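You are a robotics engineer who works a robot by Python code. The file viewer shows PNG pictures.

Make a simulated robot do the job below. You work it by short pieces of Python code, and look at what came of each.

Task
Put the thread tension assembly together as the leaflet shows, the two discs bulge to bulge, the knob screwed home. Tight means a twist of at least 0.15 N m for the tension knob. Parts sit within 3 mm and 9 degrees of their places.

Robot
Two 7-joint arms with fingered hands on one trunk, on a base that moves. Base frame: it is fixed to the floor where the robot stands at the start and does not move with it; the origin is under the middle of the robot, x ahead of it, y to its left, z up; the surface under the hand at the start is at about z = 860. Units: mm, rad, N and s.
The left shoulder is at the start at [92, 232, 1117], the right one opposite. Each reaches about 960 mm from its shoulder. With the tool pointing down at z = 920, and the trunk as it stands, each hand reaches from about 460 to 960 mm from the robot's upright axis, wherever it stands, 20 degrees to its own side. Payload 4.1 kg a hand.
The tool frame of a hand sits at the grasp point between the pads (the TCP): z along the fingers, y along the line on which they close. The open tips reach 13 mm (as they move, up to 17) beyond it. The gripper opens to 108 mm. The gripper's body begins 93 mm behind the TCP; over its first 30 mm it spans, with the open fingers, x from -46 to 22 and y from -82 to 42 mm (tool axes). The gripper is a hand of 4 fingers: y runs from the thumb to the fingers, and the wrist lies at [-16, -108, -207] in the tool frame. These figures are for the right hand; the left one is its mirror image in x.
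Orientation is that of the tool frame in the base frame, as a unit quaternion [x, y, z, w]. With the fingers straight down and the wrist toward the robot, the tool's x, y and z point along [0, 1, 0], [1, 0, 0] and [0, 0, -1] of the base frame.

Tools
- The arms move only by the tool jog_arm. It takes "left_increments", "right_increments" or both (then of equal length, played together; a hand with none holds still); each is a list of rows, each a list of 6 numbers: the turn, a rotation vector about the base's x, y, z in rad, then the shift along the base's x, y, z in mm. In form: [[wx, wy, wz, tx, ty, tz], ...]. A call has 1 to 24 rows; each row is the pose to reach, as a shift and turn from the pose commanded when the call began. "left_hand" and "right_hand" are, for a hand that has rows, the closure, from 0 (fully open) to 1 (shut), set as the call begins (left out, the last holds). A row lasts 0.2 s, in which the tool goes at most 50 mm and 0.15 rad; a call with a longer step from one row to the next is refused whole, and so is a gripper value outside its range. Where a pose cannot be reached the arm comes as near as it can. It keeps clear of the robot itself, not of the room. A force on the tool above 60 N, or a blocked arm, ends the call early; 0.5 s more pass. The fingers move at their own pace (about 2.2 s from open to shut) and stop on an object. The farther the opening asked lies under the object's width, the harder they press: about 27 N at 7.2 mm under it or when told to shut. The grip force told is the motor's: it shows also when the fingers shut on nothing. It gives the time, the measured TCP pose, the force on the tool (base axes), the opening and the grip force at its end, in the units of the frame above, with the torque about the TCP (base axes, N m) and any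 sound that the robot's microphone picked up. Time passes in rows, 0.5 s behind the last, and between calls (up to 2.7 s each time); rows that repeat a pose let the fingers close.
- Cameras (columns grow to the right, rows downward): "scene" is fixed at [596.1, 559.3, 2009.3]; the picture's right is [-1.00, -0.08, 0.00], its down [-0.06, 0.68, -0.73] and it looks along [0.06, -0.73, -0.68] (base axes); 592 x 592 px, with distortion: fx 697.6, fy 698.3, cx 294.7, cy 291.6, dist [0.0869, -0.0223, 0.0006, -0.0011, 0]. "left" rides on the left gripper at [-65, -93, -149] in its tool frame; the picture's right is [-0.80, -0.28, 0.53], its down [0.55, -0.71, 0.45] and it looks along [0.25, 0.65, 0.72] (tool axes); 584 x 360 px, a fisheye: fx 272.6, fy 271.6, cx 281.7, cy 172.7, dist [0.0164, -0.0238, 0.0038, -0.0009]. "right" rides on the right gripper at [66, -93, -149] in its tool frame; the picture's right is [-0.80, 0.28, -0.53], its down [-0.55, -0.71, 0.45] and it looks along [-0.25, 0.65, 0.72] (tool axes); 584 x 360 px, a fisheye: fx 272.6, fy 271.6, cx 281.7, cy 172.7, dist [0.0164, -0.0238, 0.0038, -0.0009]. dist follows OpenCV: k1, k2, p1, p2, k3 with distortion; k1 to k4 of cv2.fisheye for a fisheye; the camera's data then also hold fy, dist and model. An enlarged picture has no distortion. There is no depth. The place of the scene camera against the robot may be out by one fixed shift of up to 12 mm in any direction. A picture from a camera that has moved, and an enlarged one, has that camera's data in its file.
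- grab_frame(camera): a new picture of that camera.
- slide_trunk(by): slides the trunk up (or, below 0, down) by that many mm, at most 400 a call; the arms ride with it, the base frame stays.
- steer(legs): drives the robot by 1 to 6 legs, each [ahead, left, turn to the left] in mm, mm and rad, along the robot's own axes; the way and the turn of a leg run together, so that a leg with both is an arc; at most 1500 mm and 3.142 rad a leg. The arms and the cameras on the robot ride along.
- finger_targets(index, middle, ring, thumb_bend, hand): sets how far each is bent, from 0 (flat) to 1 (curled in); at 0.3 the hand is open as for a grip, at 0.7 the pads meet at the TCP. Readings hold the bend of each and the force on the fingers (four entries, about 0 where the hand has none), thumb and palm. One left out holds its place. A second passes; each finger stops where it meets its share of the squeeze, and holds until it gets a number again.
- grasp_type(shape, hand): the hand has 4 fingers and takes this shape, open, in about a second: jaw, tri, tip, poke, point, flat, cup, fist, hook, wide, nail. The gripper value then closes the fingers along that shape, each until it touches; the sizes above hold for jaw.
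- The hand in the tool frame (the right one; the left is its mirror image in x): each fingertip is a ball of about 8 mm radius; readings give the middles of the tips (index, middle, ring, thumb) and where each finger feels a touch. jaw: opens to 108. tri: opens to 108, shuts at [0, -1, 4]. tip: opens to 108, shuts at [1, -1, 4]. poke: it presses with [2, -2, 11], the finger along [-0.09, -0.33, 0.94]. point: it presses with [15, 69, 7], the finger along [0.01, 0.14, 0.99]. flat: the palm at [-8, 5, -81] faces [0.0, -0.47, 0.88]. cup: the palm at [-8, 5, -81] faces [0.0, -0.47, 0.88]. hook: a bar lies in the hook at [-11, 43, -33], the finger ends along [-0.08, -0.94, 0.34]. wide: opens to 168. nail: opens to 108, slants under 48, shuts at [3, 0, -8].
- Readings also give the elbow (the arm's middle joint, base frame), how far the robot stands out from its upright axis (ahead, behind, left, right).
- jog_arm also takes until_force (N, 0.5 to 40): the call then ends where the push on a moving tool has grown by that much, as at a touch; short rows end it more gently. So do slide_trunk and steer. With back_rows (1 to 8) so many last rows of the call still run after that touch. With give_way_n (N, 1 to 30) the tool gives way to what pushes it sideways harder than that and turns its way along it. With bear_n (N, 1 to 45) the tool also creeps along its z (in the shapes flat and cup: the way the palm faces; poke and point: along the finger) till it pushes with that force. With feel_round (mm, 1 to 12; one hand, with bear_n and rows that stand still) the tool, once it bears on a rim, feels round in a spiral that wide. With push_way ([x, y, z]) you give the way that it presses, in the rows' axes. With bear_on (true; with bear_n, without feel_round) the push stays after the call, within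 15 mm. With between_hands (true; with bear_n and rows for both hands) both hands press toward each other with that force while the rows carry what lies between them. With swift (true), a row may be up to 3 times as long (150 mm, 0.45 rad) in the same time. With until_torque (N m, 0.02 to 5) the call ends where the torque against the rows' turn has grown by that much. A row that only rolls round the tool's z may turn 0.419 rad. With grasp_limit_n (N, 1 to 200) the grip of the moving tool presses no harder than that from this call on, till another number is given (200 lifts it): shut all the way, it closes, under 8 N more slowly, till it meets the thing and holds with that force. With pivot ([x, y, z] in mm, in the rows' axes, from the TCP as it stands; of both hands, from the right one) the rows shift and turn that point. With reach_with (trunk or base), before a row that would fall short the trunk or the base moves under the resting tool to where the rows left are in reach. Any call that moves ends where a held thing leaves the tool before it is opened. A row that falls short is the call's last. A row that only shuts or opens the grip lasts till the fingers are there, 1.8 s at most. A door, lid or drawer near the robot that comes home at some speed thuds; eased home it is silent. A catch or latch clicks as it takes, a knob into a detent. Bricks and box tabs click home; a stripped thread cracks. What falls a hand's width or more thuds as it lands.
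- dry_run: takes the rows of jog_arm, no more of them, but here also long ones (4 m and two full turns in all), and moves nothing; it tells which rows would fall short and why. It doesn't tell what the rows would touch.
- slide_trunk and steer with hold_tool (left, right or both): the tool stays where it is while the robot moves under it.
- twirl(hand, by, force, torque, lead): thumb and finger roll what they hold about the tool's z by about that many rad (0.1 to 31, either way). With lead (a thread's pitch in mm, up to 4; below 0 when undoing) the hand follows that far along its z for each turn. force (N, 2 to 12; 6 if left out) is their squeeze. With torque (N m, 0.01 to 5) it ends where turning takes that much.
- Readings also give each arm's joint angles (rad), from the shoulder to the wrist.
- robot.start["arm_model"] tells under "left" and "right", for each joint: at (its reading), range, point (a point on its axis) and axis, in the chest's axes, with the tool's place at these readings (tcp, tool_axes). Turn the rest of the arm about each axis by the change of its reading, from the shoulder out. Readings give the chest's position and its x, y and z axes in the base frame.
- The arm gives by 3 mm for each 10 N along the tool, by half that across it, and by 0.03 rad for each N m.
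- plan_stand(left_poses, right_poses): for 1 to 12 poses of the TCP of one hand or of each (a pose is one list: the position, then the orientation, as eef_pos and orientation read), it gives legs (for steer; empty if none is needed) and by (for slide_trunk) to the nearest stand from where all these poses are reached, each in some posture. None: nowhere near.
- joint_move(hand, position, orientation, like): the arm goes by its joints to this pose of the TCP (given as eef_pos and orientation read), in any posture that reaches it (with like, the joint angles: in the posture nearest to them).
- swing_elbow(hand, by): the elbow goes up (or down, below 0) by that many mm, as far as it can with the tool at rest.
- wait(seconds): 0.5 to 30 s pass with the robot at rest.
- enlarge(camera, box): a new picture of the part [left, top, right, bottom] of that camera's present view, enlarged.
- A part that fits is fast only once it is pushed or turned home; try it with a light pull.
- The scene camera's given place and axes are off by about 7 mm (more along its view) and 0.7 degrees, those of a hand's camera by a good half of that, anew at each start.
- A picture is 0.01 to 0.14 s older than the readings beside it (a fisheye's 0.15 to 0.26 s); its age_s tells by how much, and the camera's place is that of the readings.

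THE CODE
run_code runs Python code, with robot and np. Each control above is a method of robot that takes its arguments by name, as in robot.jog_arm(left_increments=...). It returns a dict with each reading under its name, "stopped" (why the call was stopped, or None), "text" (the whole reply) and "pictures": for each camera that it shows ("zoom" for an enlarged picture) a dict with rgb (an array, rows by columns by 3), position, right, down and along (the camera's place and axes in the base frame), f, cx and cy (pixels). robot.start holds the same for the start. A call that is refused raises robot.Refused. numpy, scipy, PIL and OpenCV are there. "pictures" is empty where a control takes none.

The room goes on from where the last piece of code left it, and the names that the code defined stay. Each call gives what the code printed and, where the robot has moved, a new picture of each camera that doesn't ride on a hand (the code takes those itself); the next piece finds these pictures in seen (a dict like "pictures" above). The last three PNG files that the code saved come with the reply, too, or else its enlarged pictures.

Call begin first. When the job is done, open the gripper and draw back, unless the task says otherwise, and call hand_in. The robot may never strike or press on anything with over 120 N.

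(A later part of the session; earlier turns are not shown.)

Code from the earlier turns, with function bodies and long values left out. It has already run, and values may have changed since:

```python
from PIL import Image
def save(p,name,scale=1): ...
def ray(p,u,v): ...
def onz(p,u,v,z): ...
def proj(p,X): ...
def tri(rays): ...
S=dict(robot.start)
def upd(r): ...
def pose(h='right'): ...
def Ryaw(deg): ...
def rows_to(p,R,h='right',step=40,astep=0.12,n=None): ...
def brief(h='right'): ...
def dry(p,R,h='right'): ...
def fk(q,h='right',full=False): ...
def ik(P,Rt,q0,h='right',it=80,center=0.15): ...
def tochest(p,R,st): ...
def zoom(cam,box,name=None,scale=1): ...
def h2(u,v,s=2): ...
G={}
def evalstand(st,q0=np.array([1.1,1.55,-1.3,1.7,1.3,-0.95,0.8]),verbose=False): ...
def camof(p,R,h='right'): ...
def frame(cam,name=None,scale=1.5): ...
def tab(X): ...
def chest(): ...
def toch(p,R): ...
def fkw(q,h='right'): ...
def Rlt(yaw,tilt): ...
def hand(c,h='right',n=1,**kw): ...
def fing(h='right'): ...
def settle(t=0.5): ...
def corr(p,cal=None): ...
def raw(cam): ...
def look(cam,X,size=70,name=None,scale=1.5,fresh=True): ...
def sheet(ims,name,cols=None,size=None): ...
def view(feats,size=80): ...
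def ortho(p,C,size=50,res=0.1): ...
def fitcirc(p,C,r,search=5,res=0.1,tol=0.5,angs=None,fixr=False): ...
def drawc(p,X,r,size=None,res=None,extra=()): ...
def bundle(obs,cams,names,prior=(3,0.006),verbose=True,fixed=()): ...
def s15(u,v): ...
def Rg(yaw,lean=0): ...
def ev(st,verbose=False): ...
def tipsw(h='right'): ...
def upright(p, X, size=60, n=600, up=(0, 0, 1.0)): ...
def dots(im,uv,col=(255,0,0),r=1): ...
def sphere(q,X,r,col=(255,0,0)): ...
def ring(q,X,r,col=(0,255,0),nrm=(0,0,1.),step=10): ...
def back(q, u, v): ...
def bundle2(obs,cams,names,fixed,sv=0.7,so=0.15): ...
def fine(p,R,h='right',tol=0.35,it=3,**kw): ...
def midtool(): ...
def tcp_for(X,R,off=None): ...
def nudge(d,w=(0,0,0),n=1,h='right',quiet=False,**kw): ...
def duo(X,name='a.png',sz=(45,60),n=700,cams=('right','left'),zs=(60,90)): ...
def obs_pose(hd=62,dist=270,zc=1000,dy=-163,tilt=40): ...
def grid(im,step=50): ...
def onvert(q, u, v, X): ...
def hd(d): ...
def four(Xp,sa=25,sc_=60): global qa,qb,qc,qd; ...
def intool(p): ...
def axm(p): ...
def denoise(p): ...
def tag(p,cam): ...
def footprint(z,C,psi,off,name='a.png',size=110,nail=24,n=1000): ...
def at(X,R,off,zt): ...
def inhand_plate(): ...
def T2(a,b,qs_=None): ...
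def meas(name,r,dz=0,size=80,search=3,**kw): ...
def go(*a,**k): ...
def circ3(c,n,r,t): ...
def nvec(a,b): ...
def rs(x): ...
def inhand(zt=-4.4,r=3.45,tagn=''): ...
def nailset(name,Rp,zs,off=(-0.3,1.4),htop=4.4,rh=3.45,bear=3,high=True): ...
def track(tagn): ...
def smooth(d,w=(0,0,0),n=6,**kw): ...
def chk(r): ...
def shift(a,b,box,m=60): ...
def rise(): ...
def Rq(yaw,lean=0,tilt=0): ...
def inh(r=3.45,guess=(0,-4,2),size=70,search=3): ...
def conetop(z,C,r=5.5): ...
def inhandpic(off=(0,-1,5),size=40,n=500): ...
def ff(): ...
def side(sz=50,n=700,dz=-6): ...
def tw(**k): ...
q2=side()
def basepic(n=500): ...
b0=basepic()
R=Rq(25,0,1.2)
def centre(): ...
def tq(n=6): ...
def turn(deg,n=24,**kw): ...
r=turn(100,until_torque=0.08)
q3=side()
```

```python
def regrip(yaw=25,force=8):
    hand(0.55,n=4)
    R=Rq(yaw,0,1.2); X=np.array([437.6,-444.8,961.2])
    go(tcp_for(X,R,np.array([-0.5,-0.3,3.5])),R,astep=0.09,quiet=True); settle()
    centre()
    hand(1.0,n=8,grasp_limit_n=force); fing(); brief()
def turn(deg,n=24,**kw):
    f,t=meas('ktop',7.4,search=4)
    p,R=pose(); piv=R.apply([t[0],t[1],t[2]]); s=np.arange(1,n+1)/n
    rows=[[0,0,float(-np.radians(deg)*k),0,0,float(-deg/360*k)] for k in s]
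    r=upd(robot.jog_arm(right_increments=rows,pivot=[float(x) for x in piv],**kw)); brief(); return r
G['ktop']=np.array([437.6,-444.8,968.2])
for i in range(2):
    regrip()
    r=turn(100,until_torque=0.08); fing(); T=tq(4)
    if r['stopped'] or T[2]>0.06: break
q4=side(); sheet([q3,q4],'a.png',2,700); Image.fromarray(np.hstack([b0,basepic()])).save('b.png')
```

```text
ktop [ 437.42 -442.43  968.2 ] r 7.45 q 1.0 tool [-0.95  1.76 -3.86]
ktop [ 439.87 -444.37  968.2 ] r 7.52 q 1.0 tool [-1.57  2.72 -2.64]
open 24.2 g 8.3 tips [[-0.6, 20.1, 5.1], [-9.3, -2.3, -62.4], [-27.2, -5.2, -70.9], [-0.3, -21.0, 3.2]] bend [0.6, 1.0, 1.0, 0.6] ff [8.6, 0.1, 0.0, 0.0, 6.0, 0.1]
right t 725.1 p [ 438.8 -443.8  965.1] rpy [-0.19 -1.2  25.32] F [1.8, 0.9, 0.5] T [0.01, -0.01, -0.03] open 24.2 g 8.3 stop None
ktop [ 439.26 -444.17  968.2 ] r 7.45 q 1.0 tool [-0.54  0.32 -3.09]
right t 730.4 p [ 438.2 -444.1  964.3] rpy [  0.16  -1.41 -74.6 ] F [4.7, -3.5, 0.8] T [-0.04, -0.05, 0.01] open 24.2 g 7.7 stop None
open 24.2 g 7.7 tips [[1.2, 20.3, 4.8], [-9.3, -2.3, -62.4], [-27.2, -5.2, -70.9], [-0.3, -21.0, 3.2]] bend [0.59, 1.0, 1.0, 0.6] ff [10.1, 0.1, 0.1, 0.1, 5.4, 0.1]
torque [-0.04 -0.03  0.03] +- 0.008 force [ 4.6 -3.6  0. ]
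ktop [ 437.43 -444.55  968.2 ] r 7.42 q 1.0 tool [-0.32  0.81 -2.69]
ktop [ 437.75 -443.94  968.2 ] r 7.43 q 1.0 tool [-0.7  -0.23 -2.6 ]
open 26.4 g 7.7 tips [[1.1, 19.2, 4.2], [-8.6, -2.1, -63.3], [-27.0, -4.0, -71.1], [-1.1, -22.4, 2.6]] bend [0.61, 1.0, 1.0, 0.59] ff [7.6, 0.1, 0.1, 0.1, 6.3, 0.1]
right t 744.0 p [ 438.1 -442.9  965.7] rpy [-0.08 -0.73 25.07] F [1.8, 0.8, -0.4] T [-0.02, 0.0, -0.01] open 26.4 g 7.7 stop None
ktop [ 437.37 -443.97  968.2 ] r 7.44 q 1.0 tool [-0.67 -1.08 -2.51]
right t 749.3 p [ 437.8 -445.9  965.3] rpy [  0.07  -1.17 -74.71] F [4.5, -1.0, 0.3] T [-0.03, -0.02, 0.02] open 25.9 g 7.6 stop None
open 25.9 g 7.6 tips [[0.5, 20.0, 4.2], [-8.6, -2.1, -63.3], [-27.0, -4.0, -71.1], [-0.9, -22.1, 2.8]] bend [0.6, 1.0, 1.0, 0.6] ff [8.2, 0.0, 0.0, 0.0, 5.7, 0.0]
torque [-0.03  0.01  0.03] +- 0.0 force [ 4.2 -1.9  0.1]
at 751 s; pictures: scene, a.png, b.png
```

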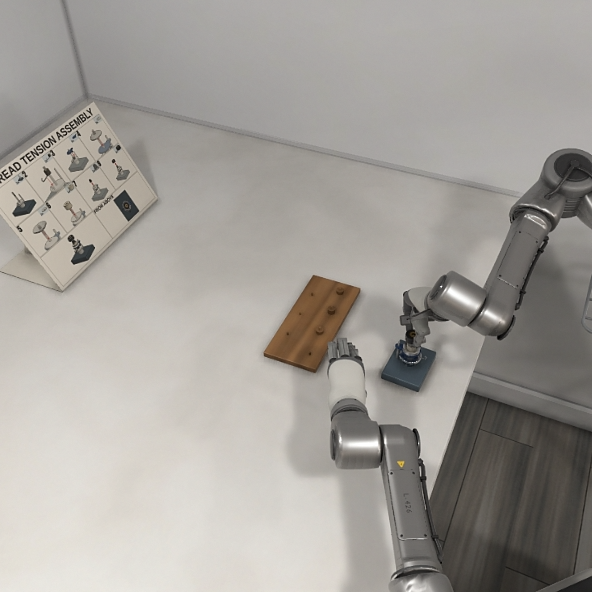

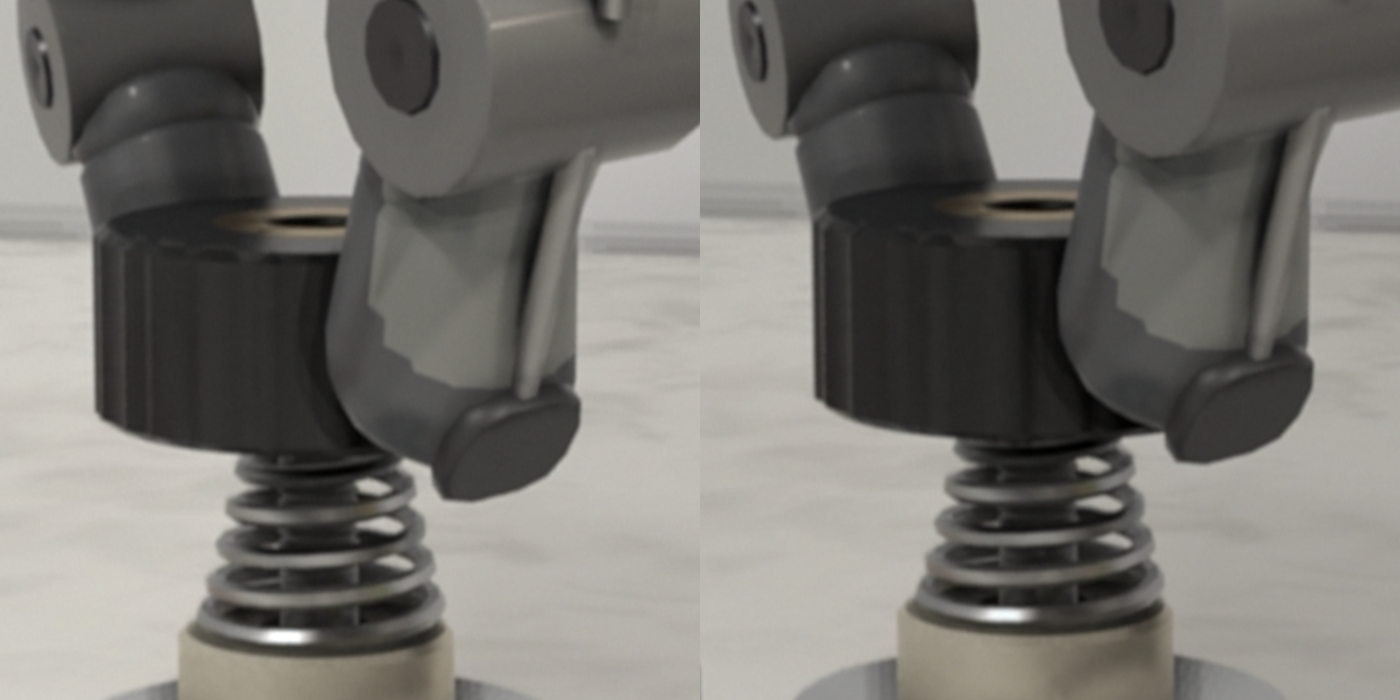

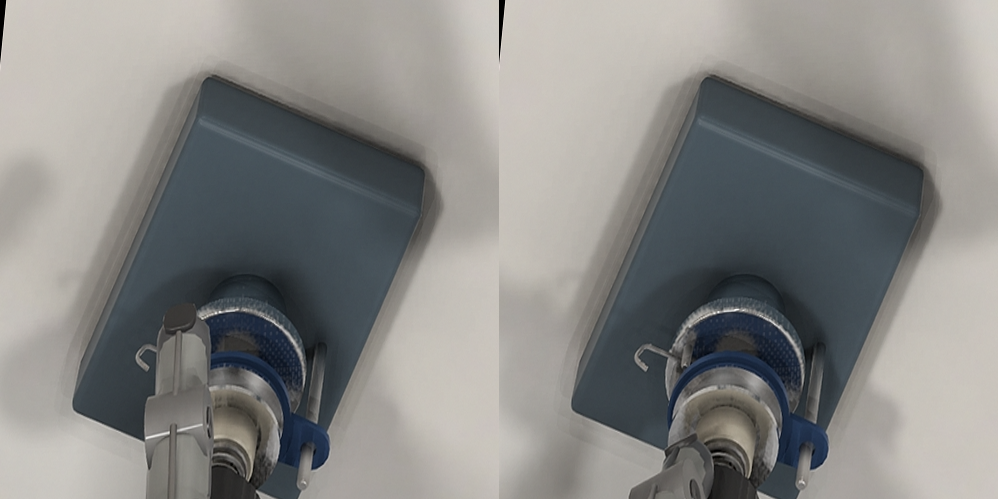

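```python
G['ktop']=np.array([437.6,-444.5,967.8])
for i in range(3):
    regrip()
    r=turn(100,until_torque=0.08); fing(); T=tq(4)
    if r['stopped'] or T[2]>0.06: break
q5=side(); sheet([q4,q5],'a.png',2,700); Image.fromarray(np.hstack([b0,basepic()])).save('b.png')
```

```text
ktop [ 437.55 -444.5   967.8 ] r 7.48 q 1.0 tool [-0.72  0.43 -2.49]
ktop [ 436.96 -443.67  967.8 ] r 7.43 q 1.0 tool [ 0.64  0.42 -3.29]
open 28.0 g 8.3 tips [[0.5, 20.9, 4.2], [-8.5, -3.3, -63.2], [-26.1, -5.2, -71.3], [-0.6, -21.9, 2.4]] bend [0.6, 1.0, 1.0, 0.6] ff [6.7, 0.0, 0.0, 0.0, 7.1, 0.0]
right t 762.7 p [ 436.9 -444.5  964.5] rpy [ 0.11 -1.02 24.75] F [-0.5, -1.4, 1.4] T [-0.02, 0.03, -0.04] open 28.0 g 8.3 stop None
ktop [ 436.17 -443.99  967.8 ] r 7.44 q 1.0 tool [ 0.78 -0.39 -3.31]
right t 770.5 p [ 437.9 -442.9  963. ] rpy [  0.07  -1.17 -73.79] F [2.8, -2.0, 0.1] T [-0.01, -0.04, 0.01] open 26.7 g 8.7 stop stopped in row 24 (right hand): the torque grew by the amount asked; the commanded pose is now the measured one
open 26.7 g 8.7 tips [[-0.8, 21.3, 3.2], [-8.5, -3.3, -63.2], [-27.2, -3.8, -71.0], [-1.5, -20.2, 2.4]] bend [0.59, 1.0, 1.0, 0.6] ff [8.0, 0.0, 0.0, 0.0, 5.8, 0.1]
torque [-0.03 -0.    0.07] +- 0.006 force [ 2.4 -2.   0.2]
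at 773 s; pictures: scene, a.png, b.png
```

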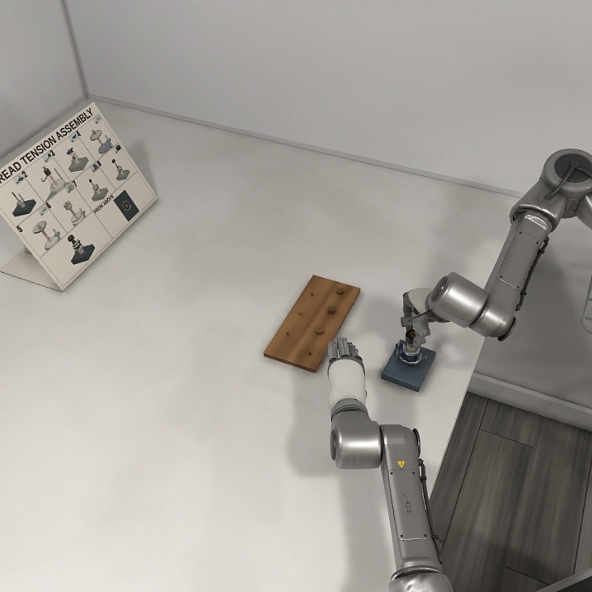

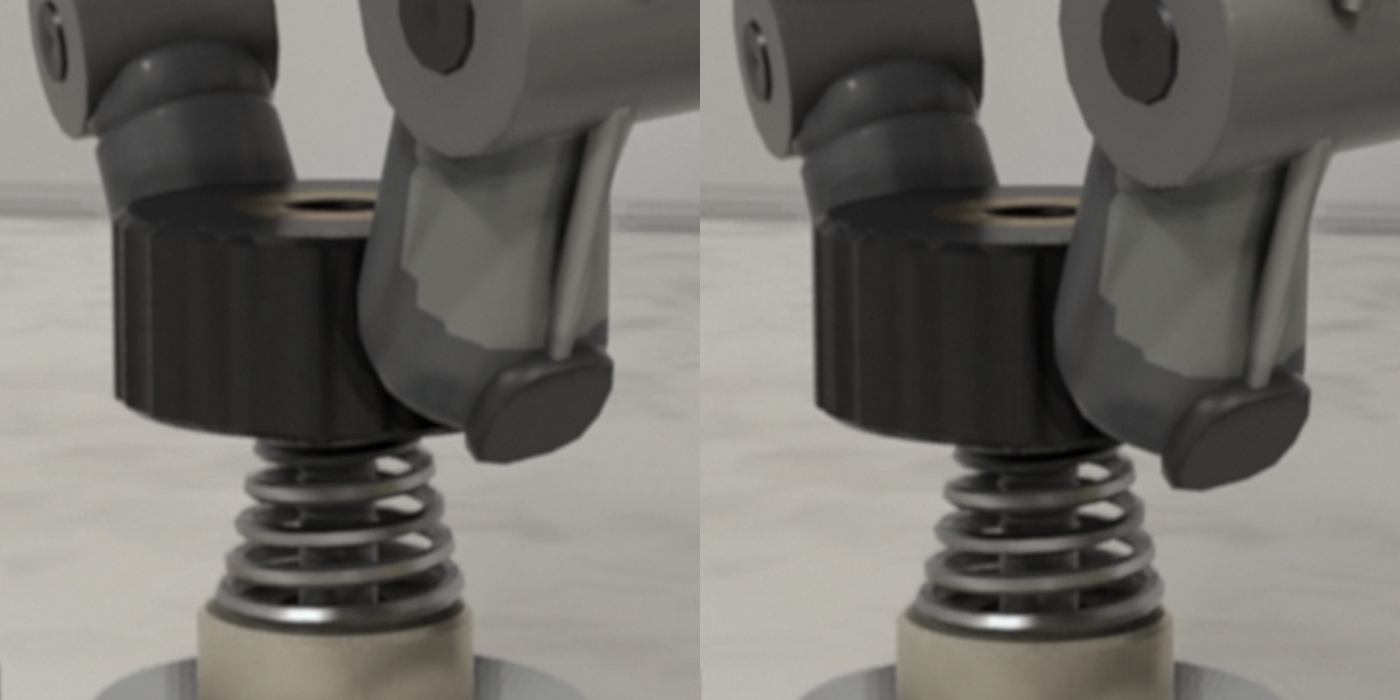

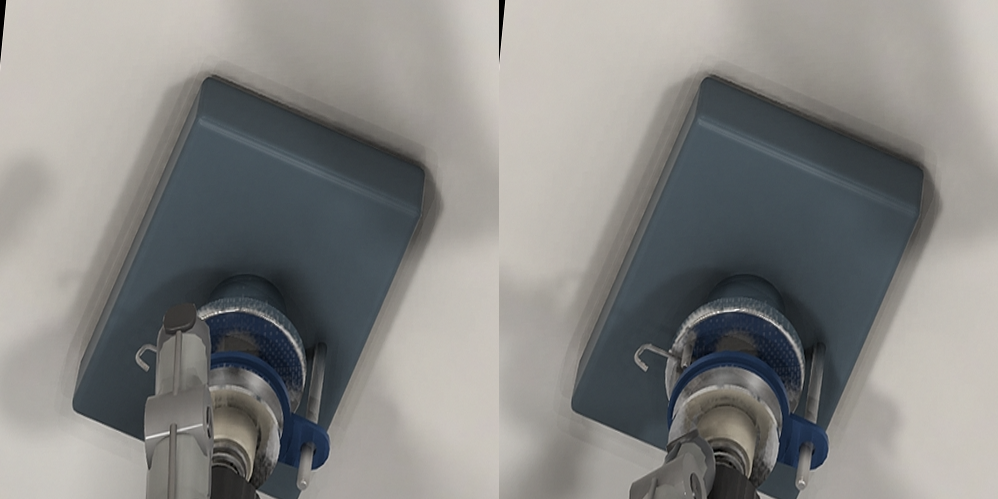

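```python
regrip(yaw=10,force=14); T0=tq(5)
r=turn(30,n=20,until_torque=0.14); fing(); T=tq(6)
q6=side(); sheet([q5,q6],'a.png',2,700); Image.fromarray(np.hstack([b0,basepic()])).save('b.png')
print([l for l in r['text'].split('\n') if 'sound' in l or 'stopped' in l or 'heard' in l])
```

```text
ktop [ 437.74 -443.28  967.8 ] r 7.37 q 1.0 tool [ 2.27 -1.12 -2.82]
ktop [ 438.04 -444.95  967.8 ] r 7.46 q 1.0 tool [ 0.29  0.42 -0.89]
open 22.9 g 13.9 tips [[-0.1, 19.7, 5.9], [-8.9, -3.6, -63.0], [-27.5, -4.9, -71.7], [-1.1, -21.0, 2.9]] bend [0.6, 1.0, 1.0, 0.6] ff [15.3, 0.0, 0.1, 0.1, 12.5, 0.0]
right t 782.8 p [ 437.6 -444.6  967.4] rpy [ 0.21 -1.32  9.81] F [2.4, 0.9, 1.0] T [0.0, -0.1, 0.07] open 22.9 g 13.9 stop None
torque [ 0.01 -0.04  0.03] +- 0.013 force [ 3.1  0.3 -0.1]
ktop [ 438.8  -445.06  967.8 ] r 7.49 q 1.0 tool [-0.52  0.93 -0.28]
right t 790.7 p [ 438.1 -444.5  967.5] rpy [  0.09  -1.46 -19.7 ] F [4.2, -1.8, 0.0] T [-0.01, -0.05, 0.14] open 22.9 g 14.2 stop None
open 22.9 g 14.2 tips [[-0.1, 19.7, 5.9], [-8.9, -3.6, -63.0], [-27.5, -4.9, -71.7], [-1.1, -21.0, 2.9]] bend [0.6, 1.0, 1.0, 0.61] ff [17.2, 0.0, 0.1, 0.0, 12.5, 0.0]
torque [-0.   -0.02  0.1 ] +- 0.009 force [ 3.6 -2.2 -0. ]
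[]
at 794 s; pictures: scene, a.png, b.png
```

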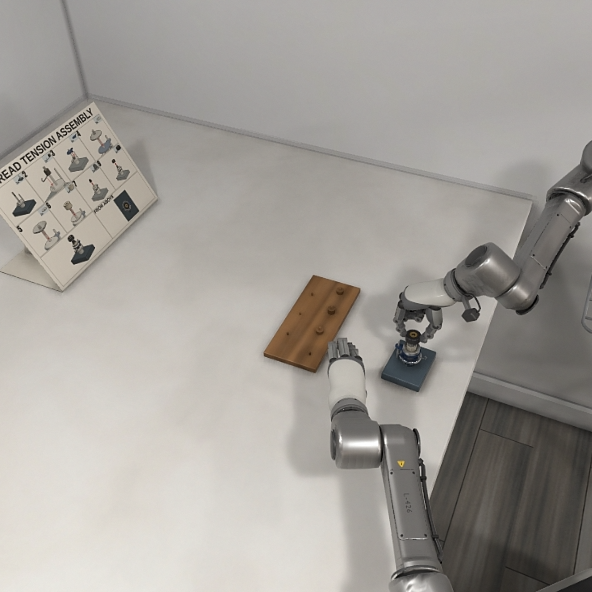

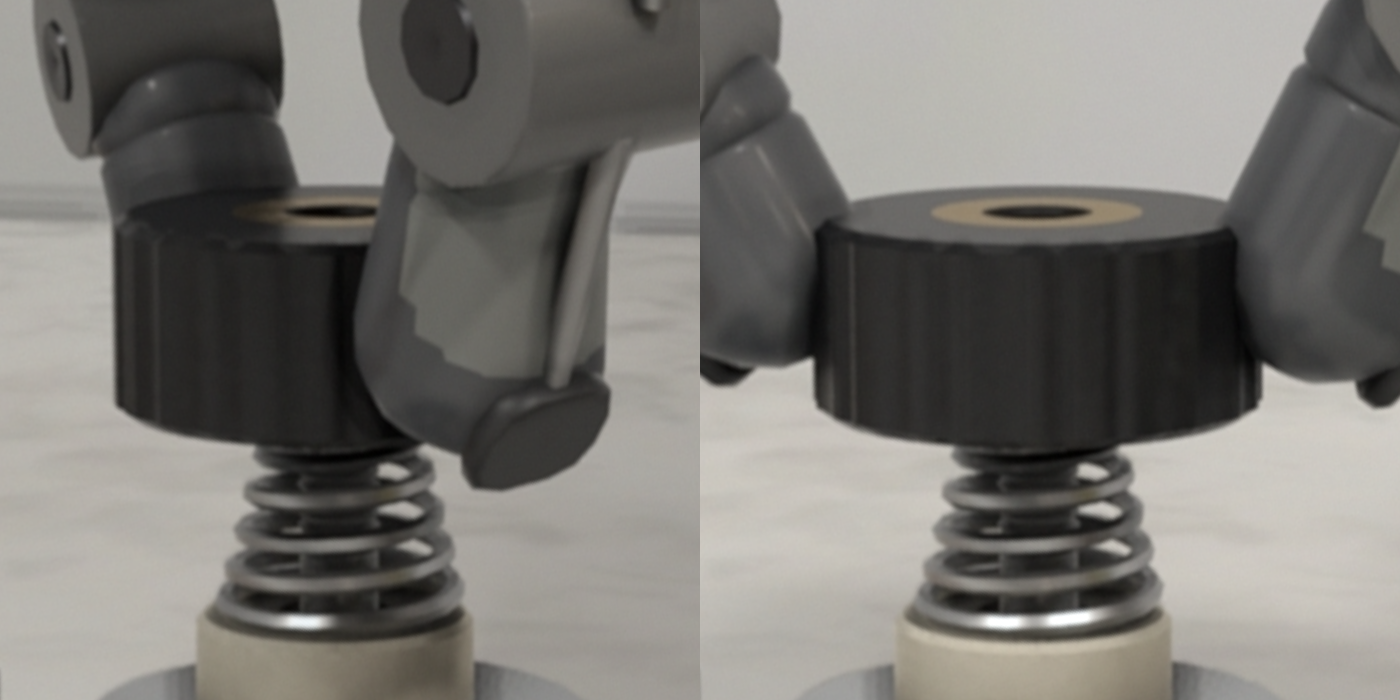

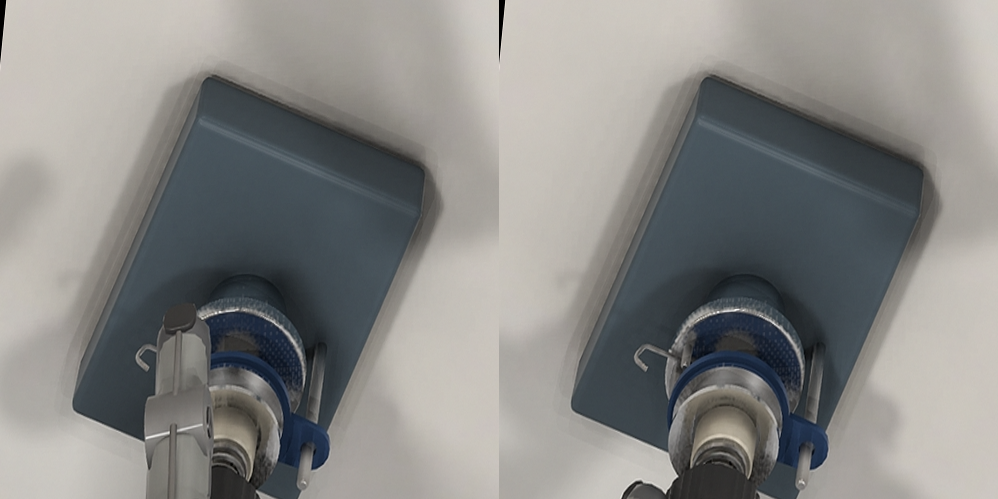

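```python
r=turn(45,n=24,until_torque=0.12); fing(); T=tq(8)
q7=side(); sheet([q6,q7],'a.png',2,700); Image.fromarray(np.hstack([b0,basepic()])).save('b.png')
print([l for l in r['text'].split('\n') if 'sound' in l or 'stopped' in l or 'heard' in l])
```

```text
ktop [ 438.86 -445.21  967.8 ] r 7.49 q 1.0 tool [-0.53  1.22 -0.27]
right t 799.0 p [ 439.1 -443.8  965.5] rpy [ -0.01  -1.64 -64.82] F [2.0, -2.7, 1.0] T [-0.01, 0.0, 0.17] open 22.5 g 14.3 stop None
open 22.5 g 14.3 tips [[-0.1, 19.7, 5.9], [-8.9, -3.6, -63.0], [-27.5, -4.9, -71.7], [-0.6, -20.7, 2.7]] bend [0.6, 1.0, 1.0, 0.61] ff [16.3, 0.1, 0.1, 0.1, 13.0, 0.0]
torque [-0.04 -0.02  0.14] +- 0.006 force [ 1.9 -2.8  0.4]
[]
at 803 s; pictures: scene, a.png, b.png
```

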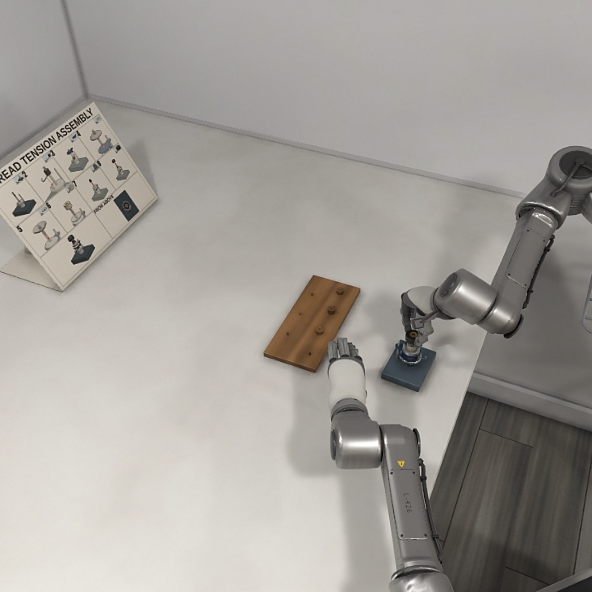

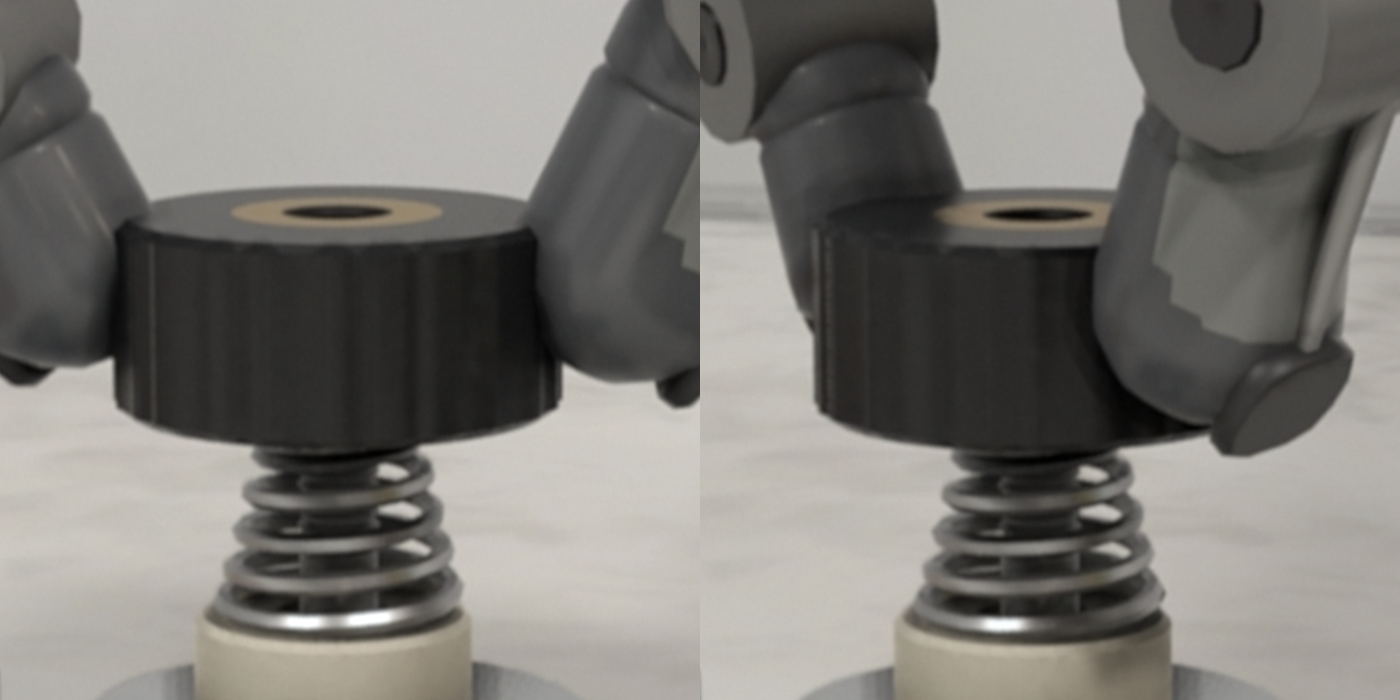

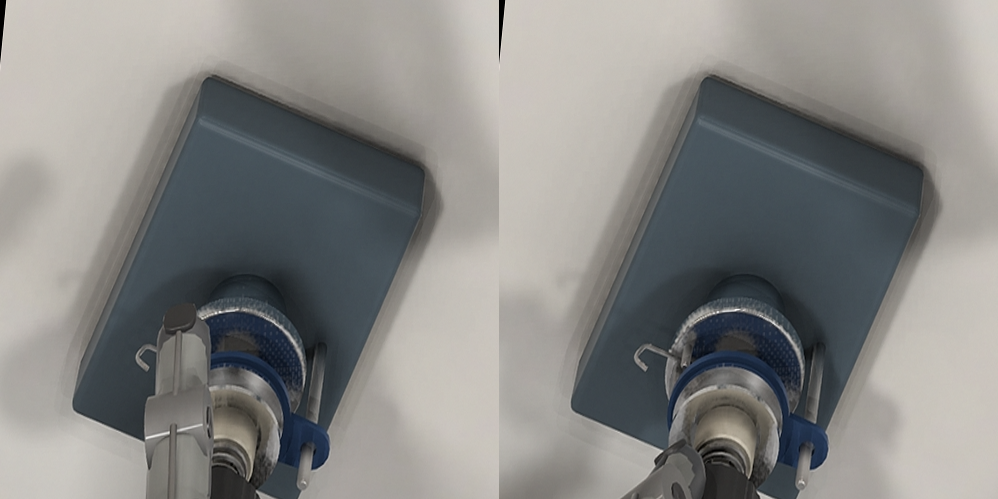

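```python
G['ktop']=np.array([437.8,-444.5,967.4])
regrip(yaw=20,force=15); T0=tq(4)
r=turn(50,n=24,until_torque=0.22); fing(); T=tq(8)
q8=side(); sheet([q7,q8],'a.png',2,700); Image.fromarray(np.hstack([b0,basepic()])).save('b.png')
print([l for l in r['text'].split('\n') if 'sound' in l or 'stopped' in l or 'heard' in l])
```

```text
ktop [ 438.33 -444.08  967.4 ] r 7.48 q 1.0 tool [-1.4   1.91 -2.16]
ktop [ 439.62 -446.08  967.4 ] r 7.5 q 1.0 tool [-0.87  1.04 -2.68]
open 26.4 g 14.9 tips [[-0.2, 20.7, 4.0], [-9.0, -2.6, -63.4], [-27.3, -5.6, -71.2], [-1.1, -22.0, 2.9]] bend [0.61, 1.0, 1.0, 0.6] ff [13.7, 0.0, 0.1, 0.0, 13.0, 0.1]
right t 812.9 p [ 438.2 -445.7  964.2] rpy [ 0.03 -1.24 20.04] F [1.6, -0.6, 0.5] T [0.01, -0.03, 0.06] open 26.4 g 14.9 stop None
torque [-0.01  0.01  0.07] +- 0.002 force [ 0.6 -0.1 -0.1]
ktop [ 437.53 -445.18  967.4 ] r 7.45 q 1.0 tool [ 0.72 -0.38 -3.21]
right t 820.2 p [ 438.  -445.5  964.3] rpy [  0.29  -1.1  -29.75] F [4.9, -2.0, -0.6] T [-0.04, -0.02, 0.2] open 26.2 g 14.9 stop None
open 26.2 g 14.9 tips [[1.1, 19.2, 4.7], [-9.0, -2.6, -63.4], [-27.3, -5.6, -71.2], [-1.3, -20.9, 2.4]] bend [0.61, 1.0, 1.0, 0.6] ff [16.5, 0.0, 0.1, 0.0, 11.4, 0.0]
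torque [-0.01 -0.02  0.17] +- 0.01 force [ 4.6 -2.4  0. ]
[]
at 824 s; pictures: scene, a.png, b.png
```

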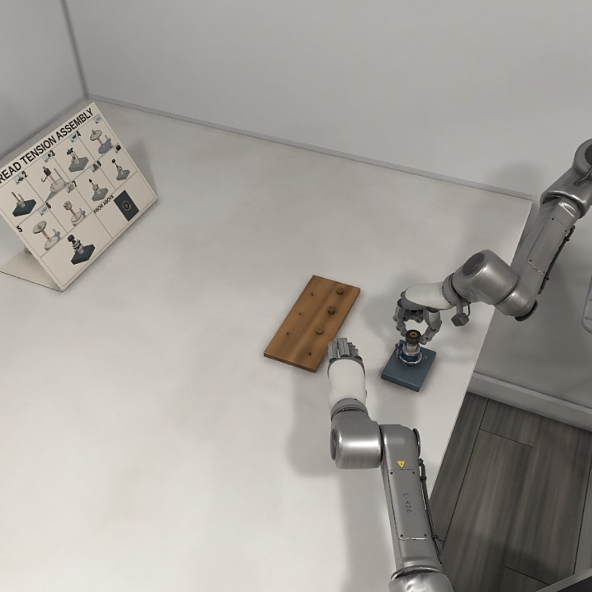

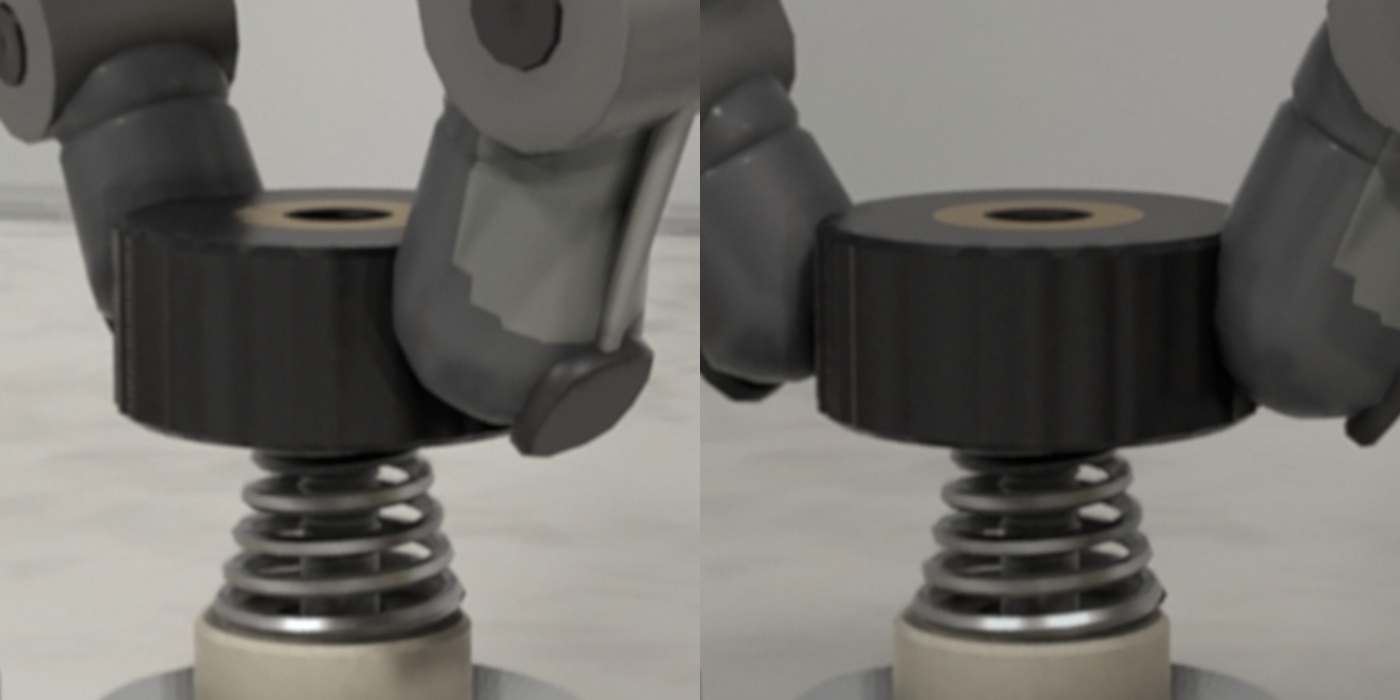

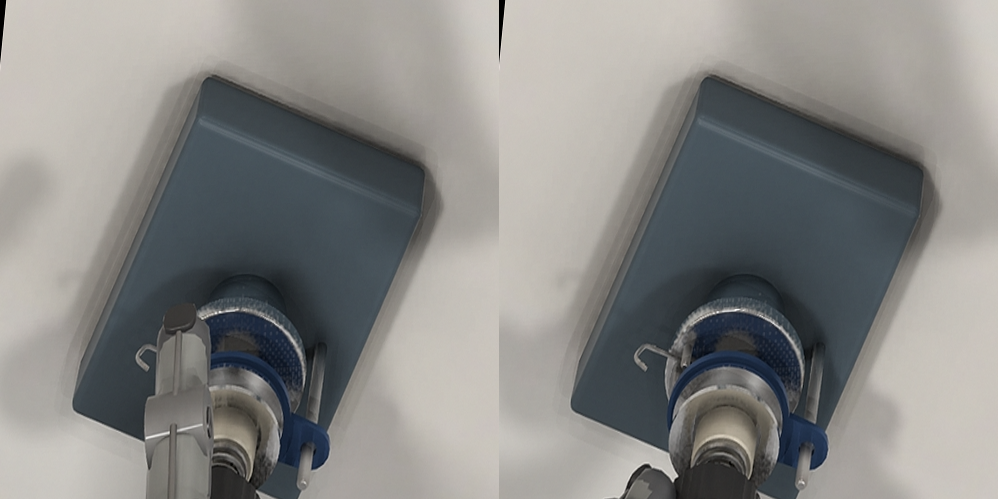

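```python
r=turn(40,n=24,until_torque=0.10); fing(); T=tq(12)
q9=side(); sheet([q8,q9],'a.png',2,700); Image.fromarray(np.hstack([b0,basepic()])).save('b.png')
print([l for l in r['text'].split('\n') if 'sound' in l or 'stopped' in l or 'heard' in l])
```

```text
ktop [ 437.81 -444.08  967.4 ] r 7.39 q 1.0 tool [ 0.83 -0.57 -4.31]
right t 832.0 p [ 436.4 -446.1  964.6] rpy [  0.12  -1.3  -69.61] F [2.4, -3.5, -0.1] T [-0.01, 0.01, 0.23] open 26.6 g 15.6 stop None
open 26.6 g 15.6 tips [[1.0, 18.7, 3.9], [-9.0, -2.6, -63.4], [-27.3, -5.6, -71.2], [-0.9, -21.2, 3.5]] bend [0.61, 1.0, 1.0, 0.59] ff [16.2, 0.1, 0.0, 0.0, 12.3, 0.0]
torque [-0.02 -0.01  0.21] +- 0.007 force [ 1.7 -3.8  0.2]
[]
at 838 s; pictures: scene, a.png, b.png
```

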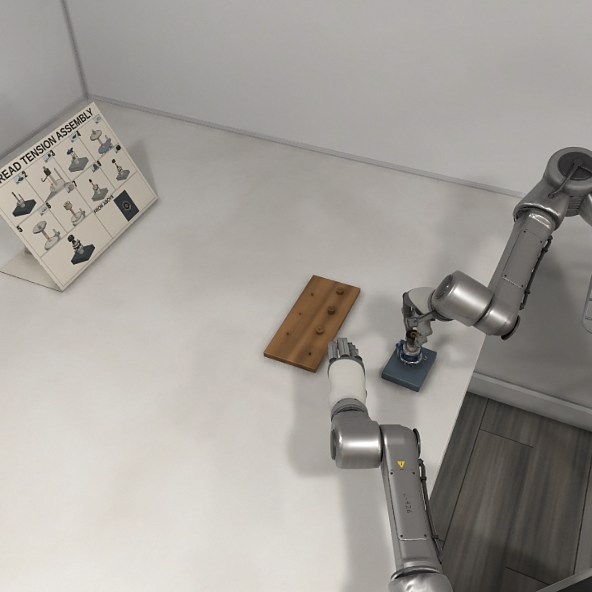

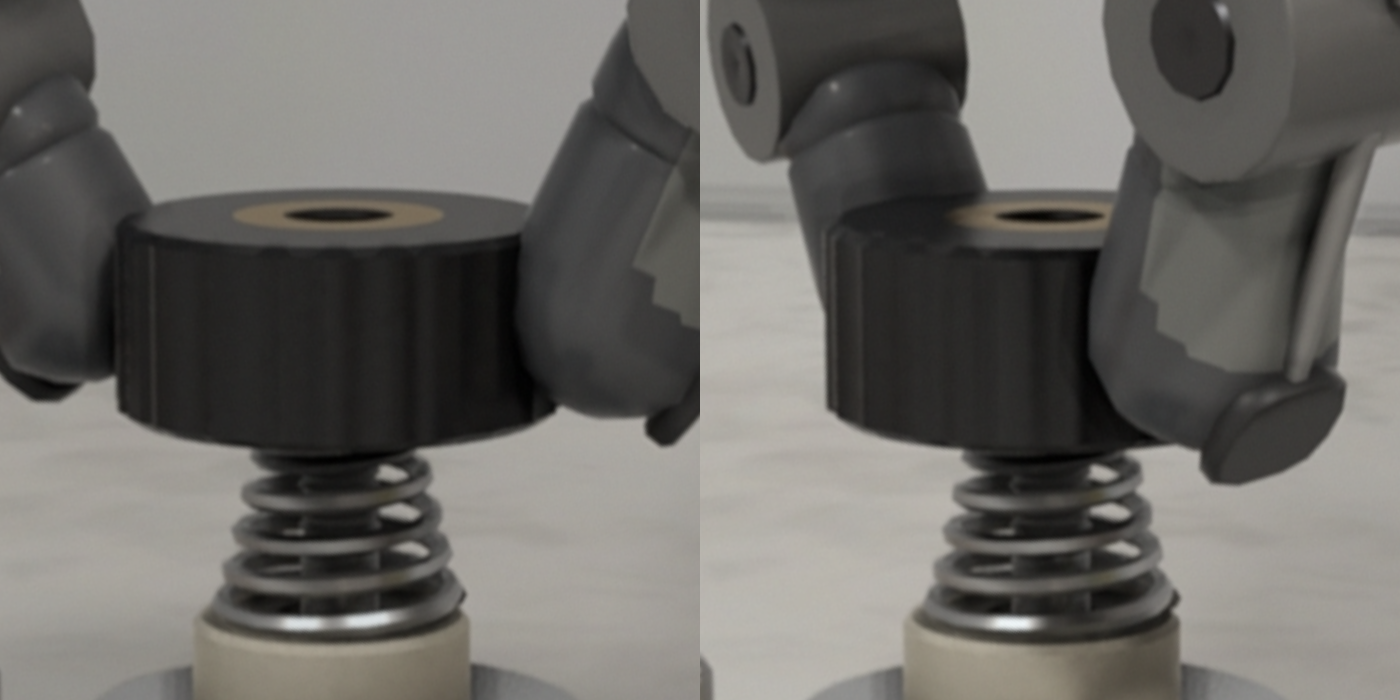

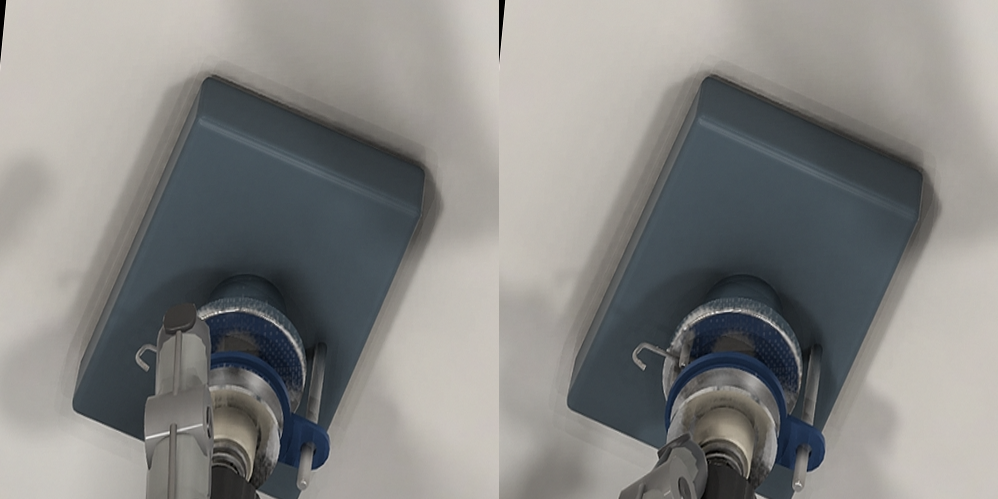

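```python
hand(0.5,n=6,grasp_limit_n=200); fing(); tq(8)
r=nudge([0,0,15],n=6,until_force=4); chk(r)
r=nudge([0,0,45],n=6,until_force=4); chk(r); settle()
X=G['posttop']+[0,0,-28]
qs=duo(X,'a.png',sz=(110,100),zs=(140,140),n=900)
```

```text
open 53.9 g 0.1 tips [[-0.1, 33.4, 4.3], [-8.8, -3.9, -50.4], [-26.6, -7.1, -59.8], [-2.5, -35.4, 3.7]] bend [0.5, 0.93, 0.95, 0.49] ff [0.0, 0.0, 0.0, 0.1, 0.0, 0.0]
torque [-0.    0.01 -0.01] +- 0.004 force [ 0.1 -0.2  0.2]
right t 847.3 p [ 437.5 -444.2  979.7] rpy [  0.12  -1.3  -70.08] F [-0.9, -0.4, -0.3] T [0.01, 0.03, -0.04] open 53.9 g 0.1 stop None
right t 849.5 p [ 435.5 -442.9 1024.2] rpy [  0.12  -1.3  -70.08] F [0.9, -0.9, 1.1] T [0.02, 0.04, 0.0] open 53.9 g 0.0 stop None
at 850 s; pictures: scene, a.png
```

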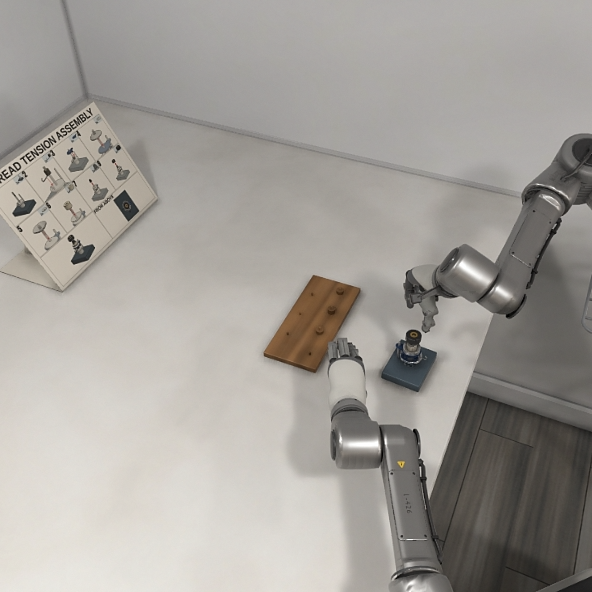

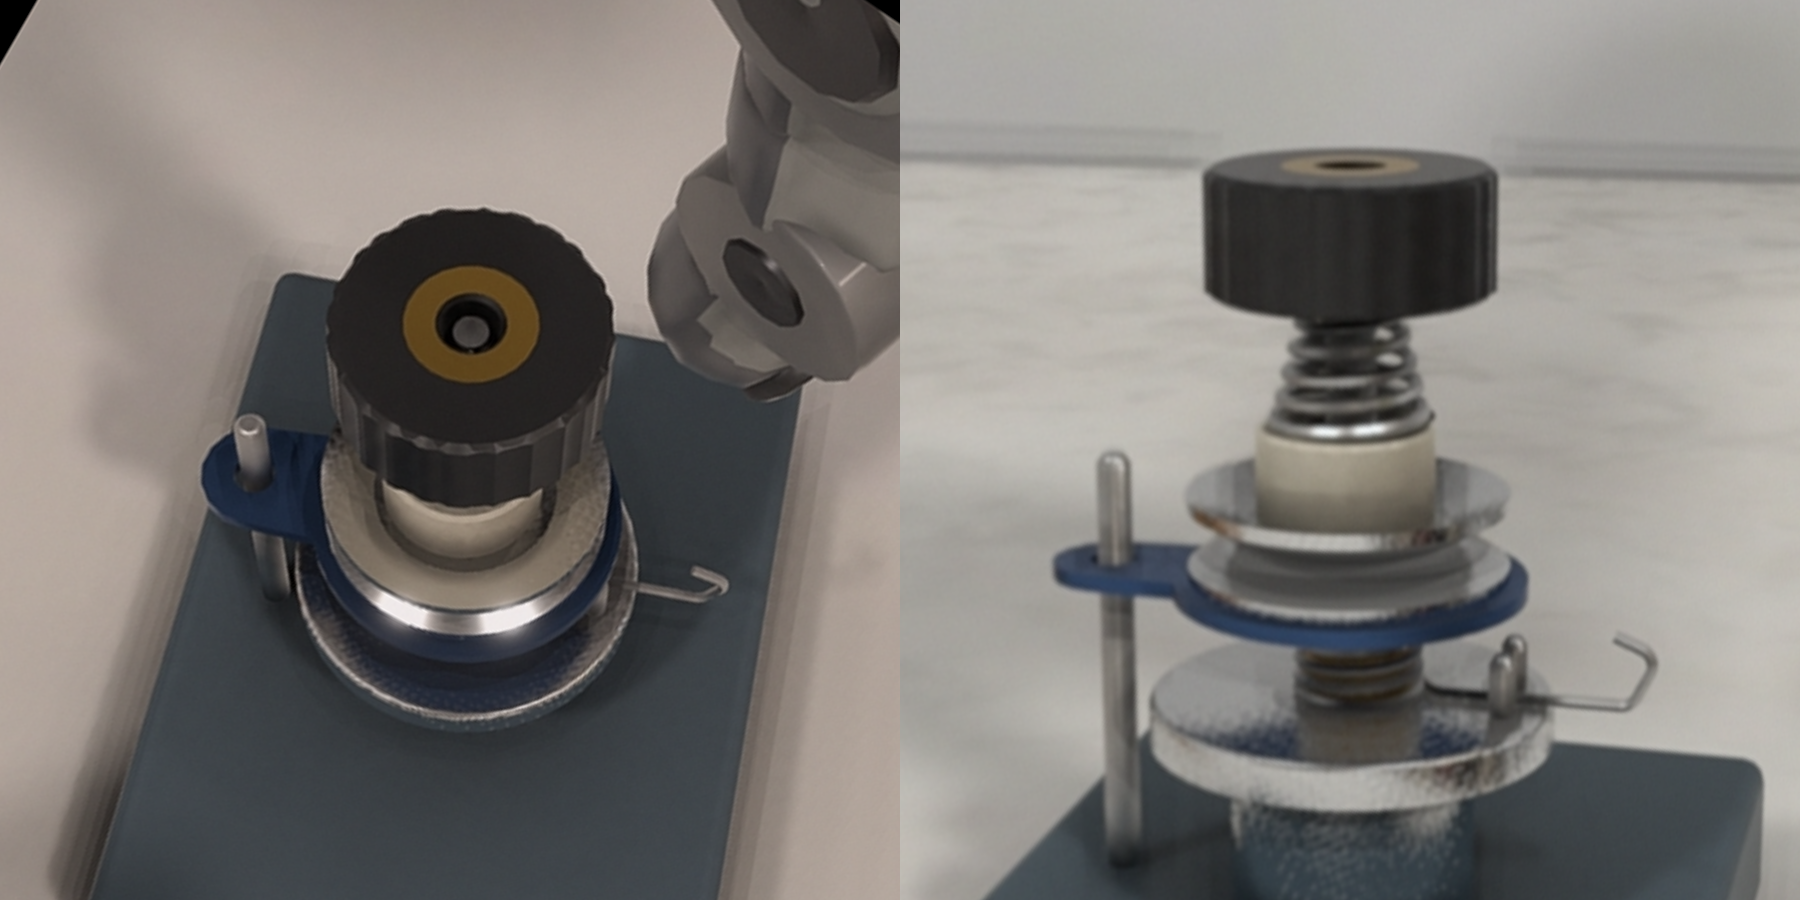

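```python
p,R=pose(); go(p+[0,0,50],R)
hand(0.0,n=6)
p,R=pose(); go(np.array([450,-590,1100]),Rq(-45,0,0))
pl,Rl=pose('left'); go(pl+[30,110,90],Rl,'left'); settle(2)
X=G['posttop']+[0,0,-35]
out=[upright(look('scene',X,220),X,170,700), upright(look('left',X,150),X,120,700)]
sheet(out,'a.png',2,700); brief(); brief('left')
```

```text
right t 850.9 p [ 437.  -445.5 1074.1] rpy [  0.12  -1.3  -70.08] F [0.3, 0.0, -0.6] T [-0.01, 0.02, 0.0] open 53.9 g 0.0 stop None
right t 854.8 p [ 449.1 -590.7 1102.5] rpy [  0.09   0.21 -44.82] F [-1.1, 0.7, 0.3] T [-0.02, 0.04, -0.02] open 103.0 g 0.1 stop None
left t 856.2 p [ 598.5 -229.  1037.7] rpy [  0.22 -40.07 -83.25] F [0.2, 0.1, -0.1] T [-0.06, 0.0, -0.01] open 107.8 g 0.0 stop None
right t 858.2 p [ 448.4 -589.4 1101.8] rpy [  0.15   0.06 -44.97] F [-0.6, 0.4, -0.2] T [0.02, -0.01, 0.02] open 103.0 g 0.1 stop None
left t 858.2 p [ 598.3 -228.7 1037.9] rpy [  0.22 -40.07 -83.25] F [0.4, 0.8, -0.2] T [0.0, 0.02, 0.01] open 107.8 g 0.0 stop None
at 858 s; pictures: scene, a.png
```

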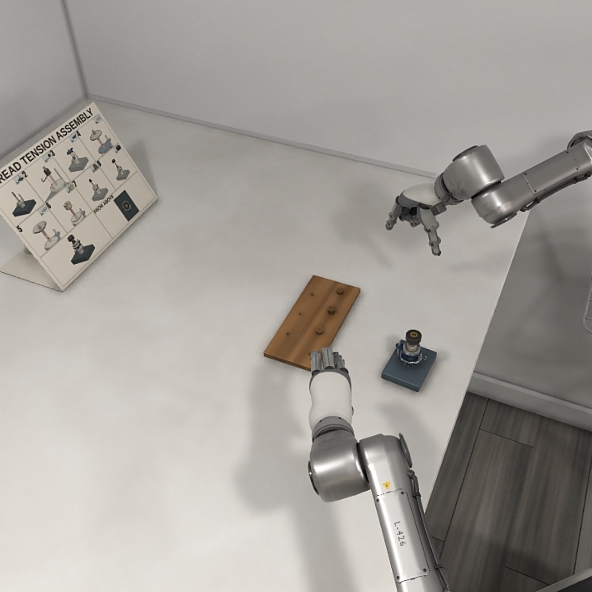

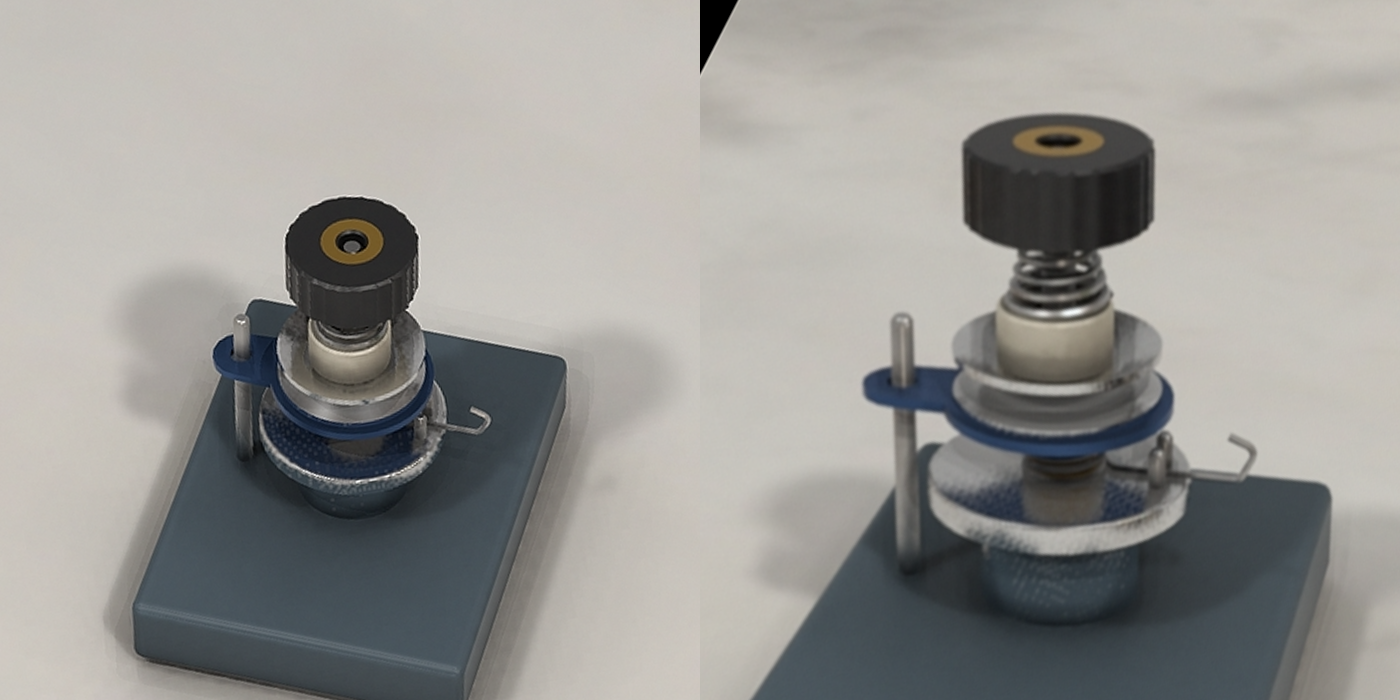

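Request:
hand_in()

```text
Handed in.
```

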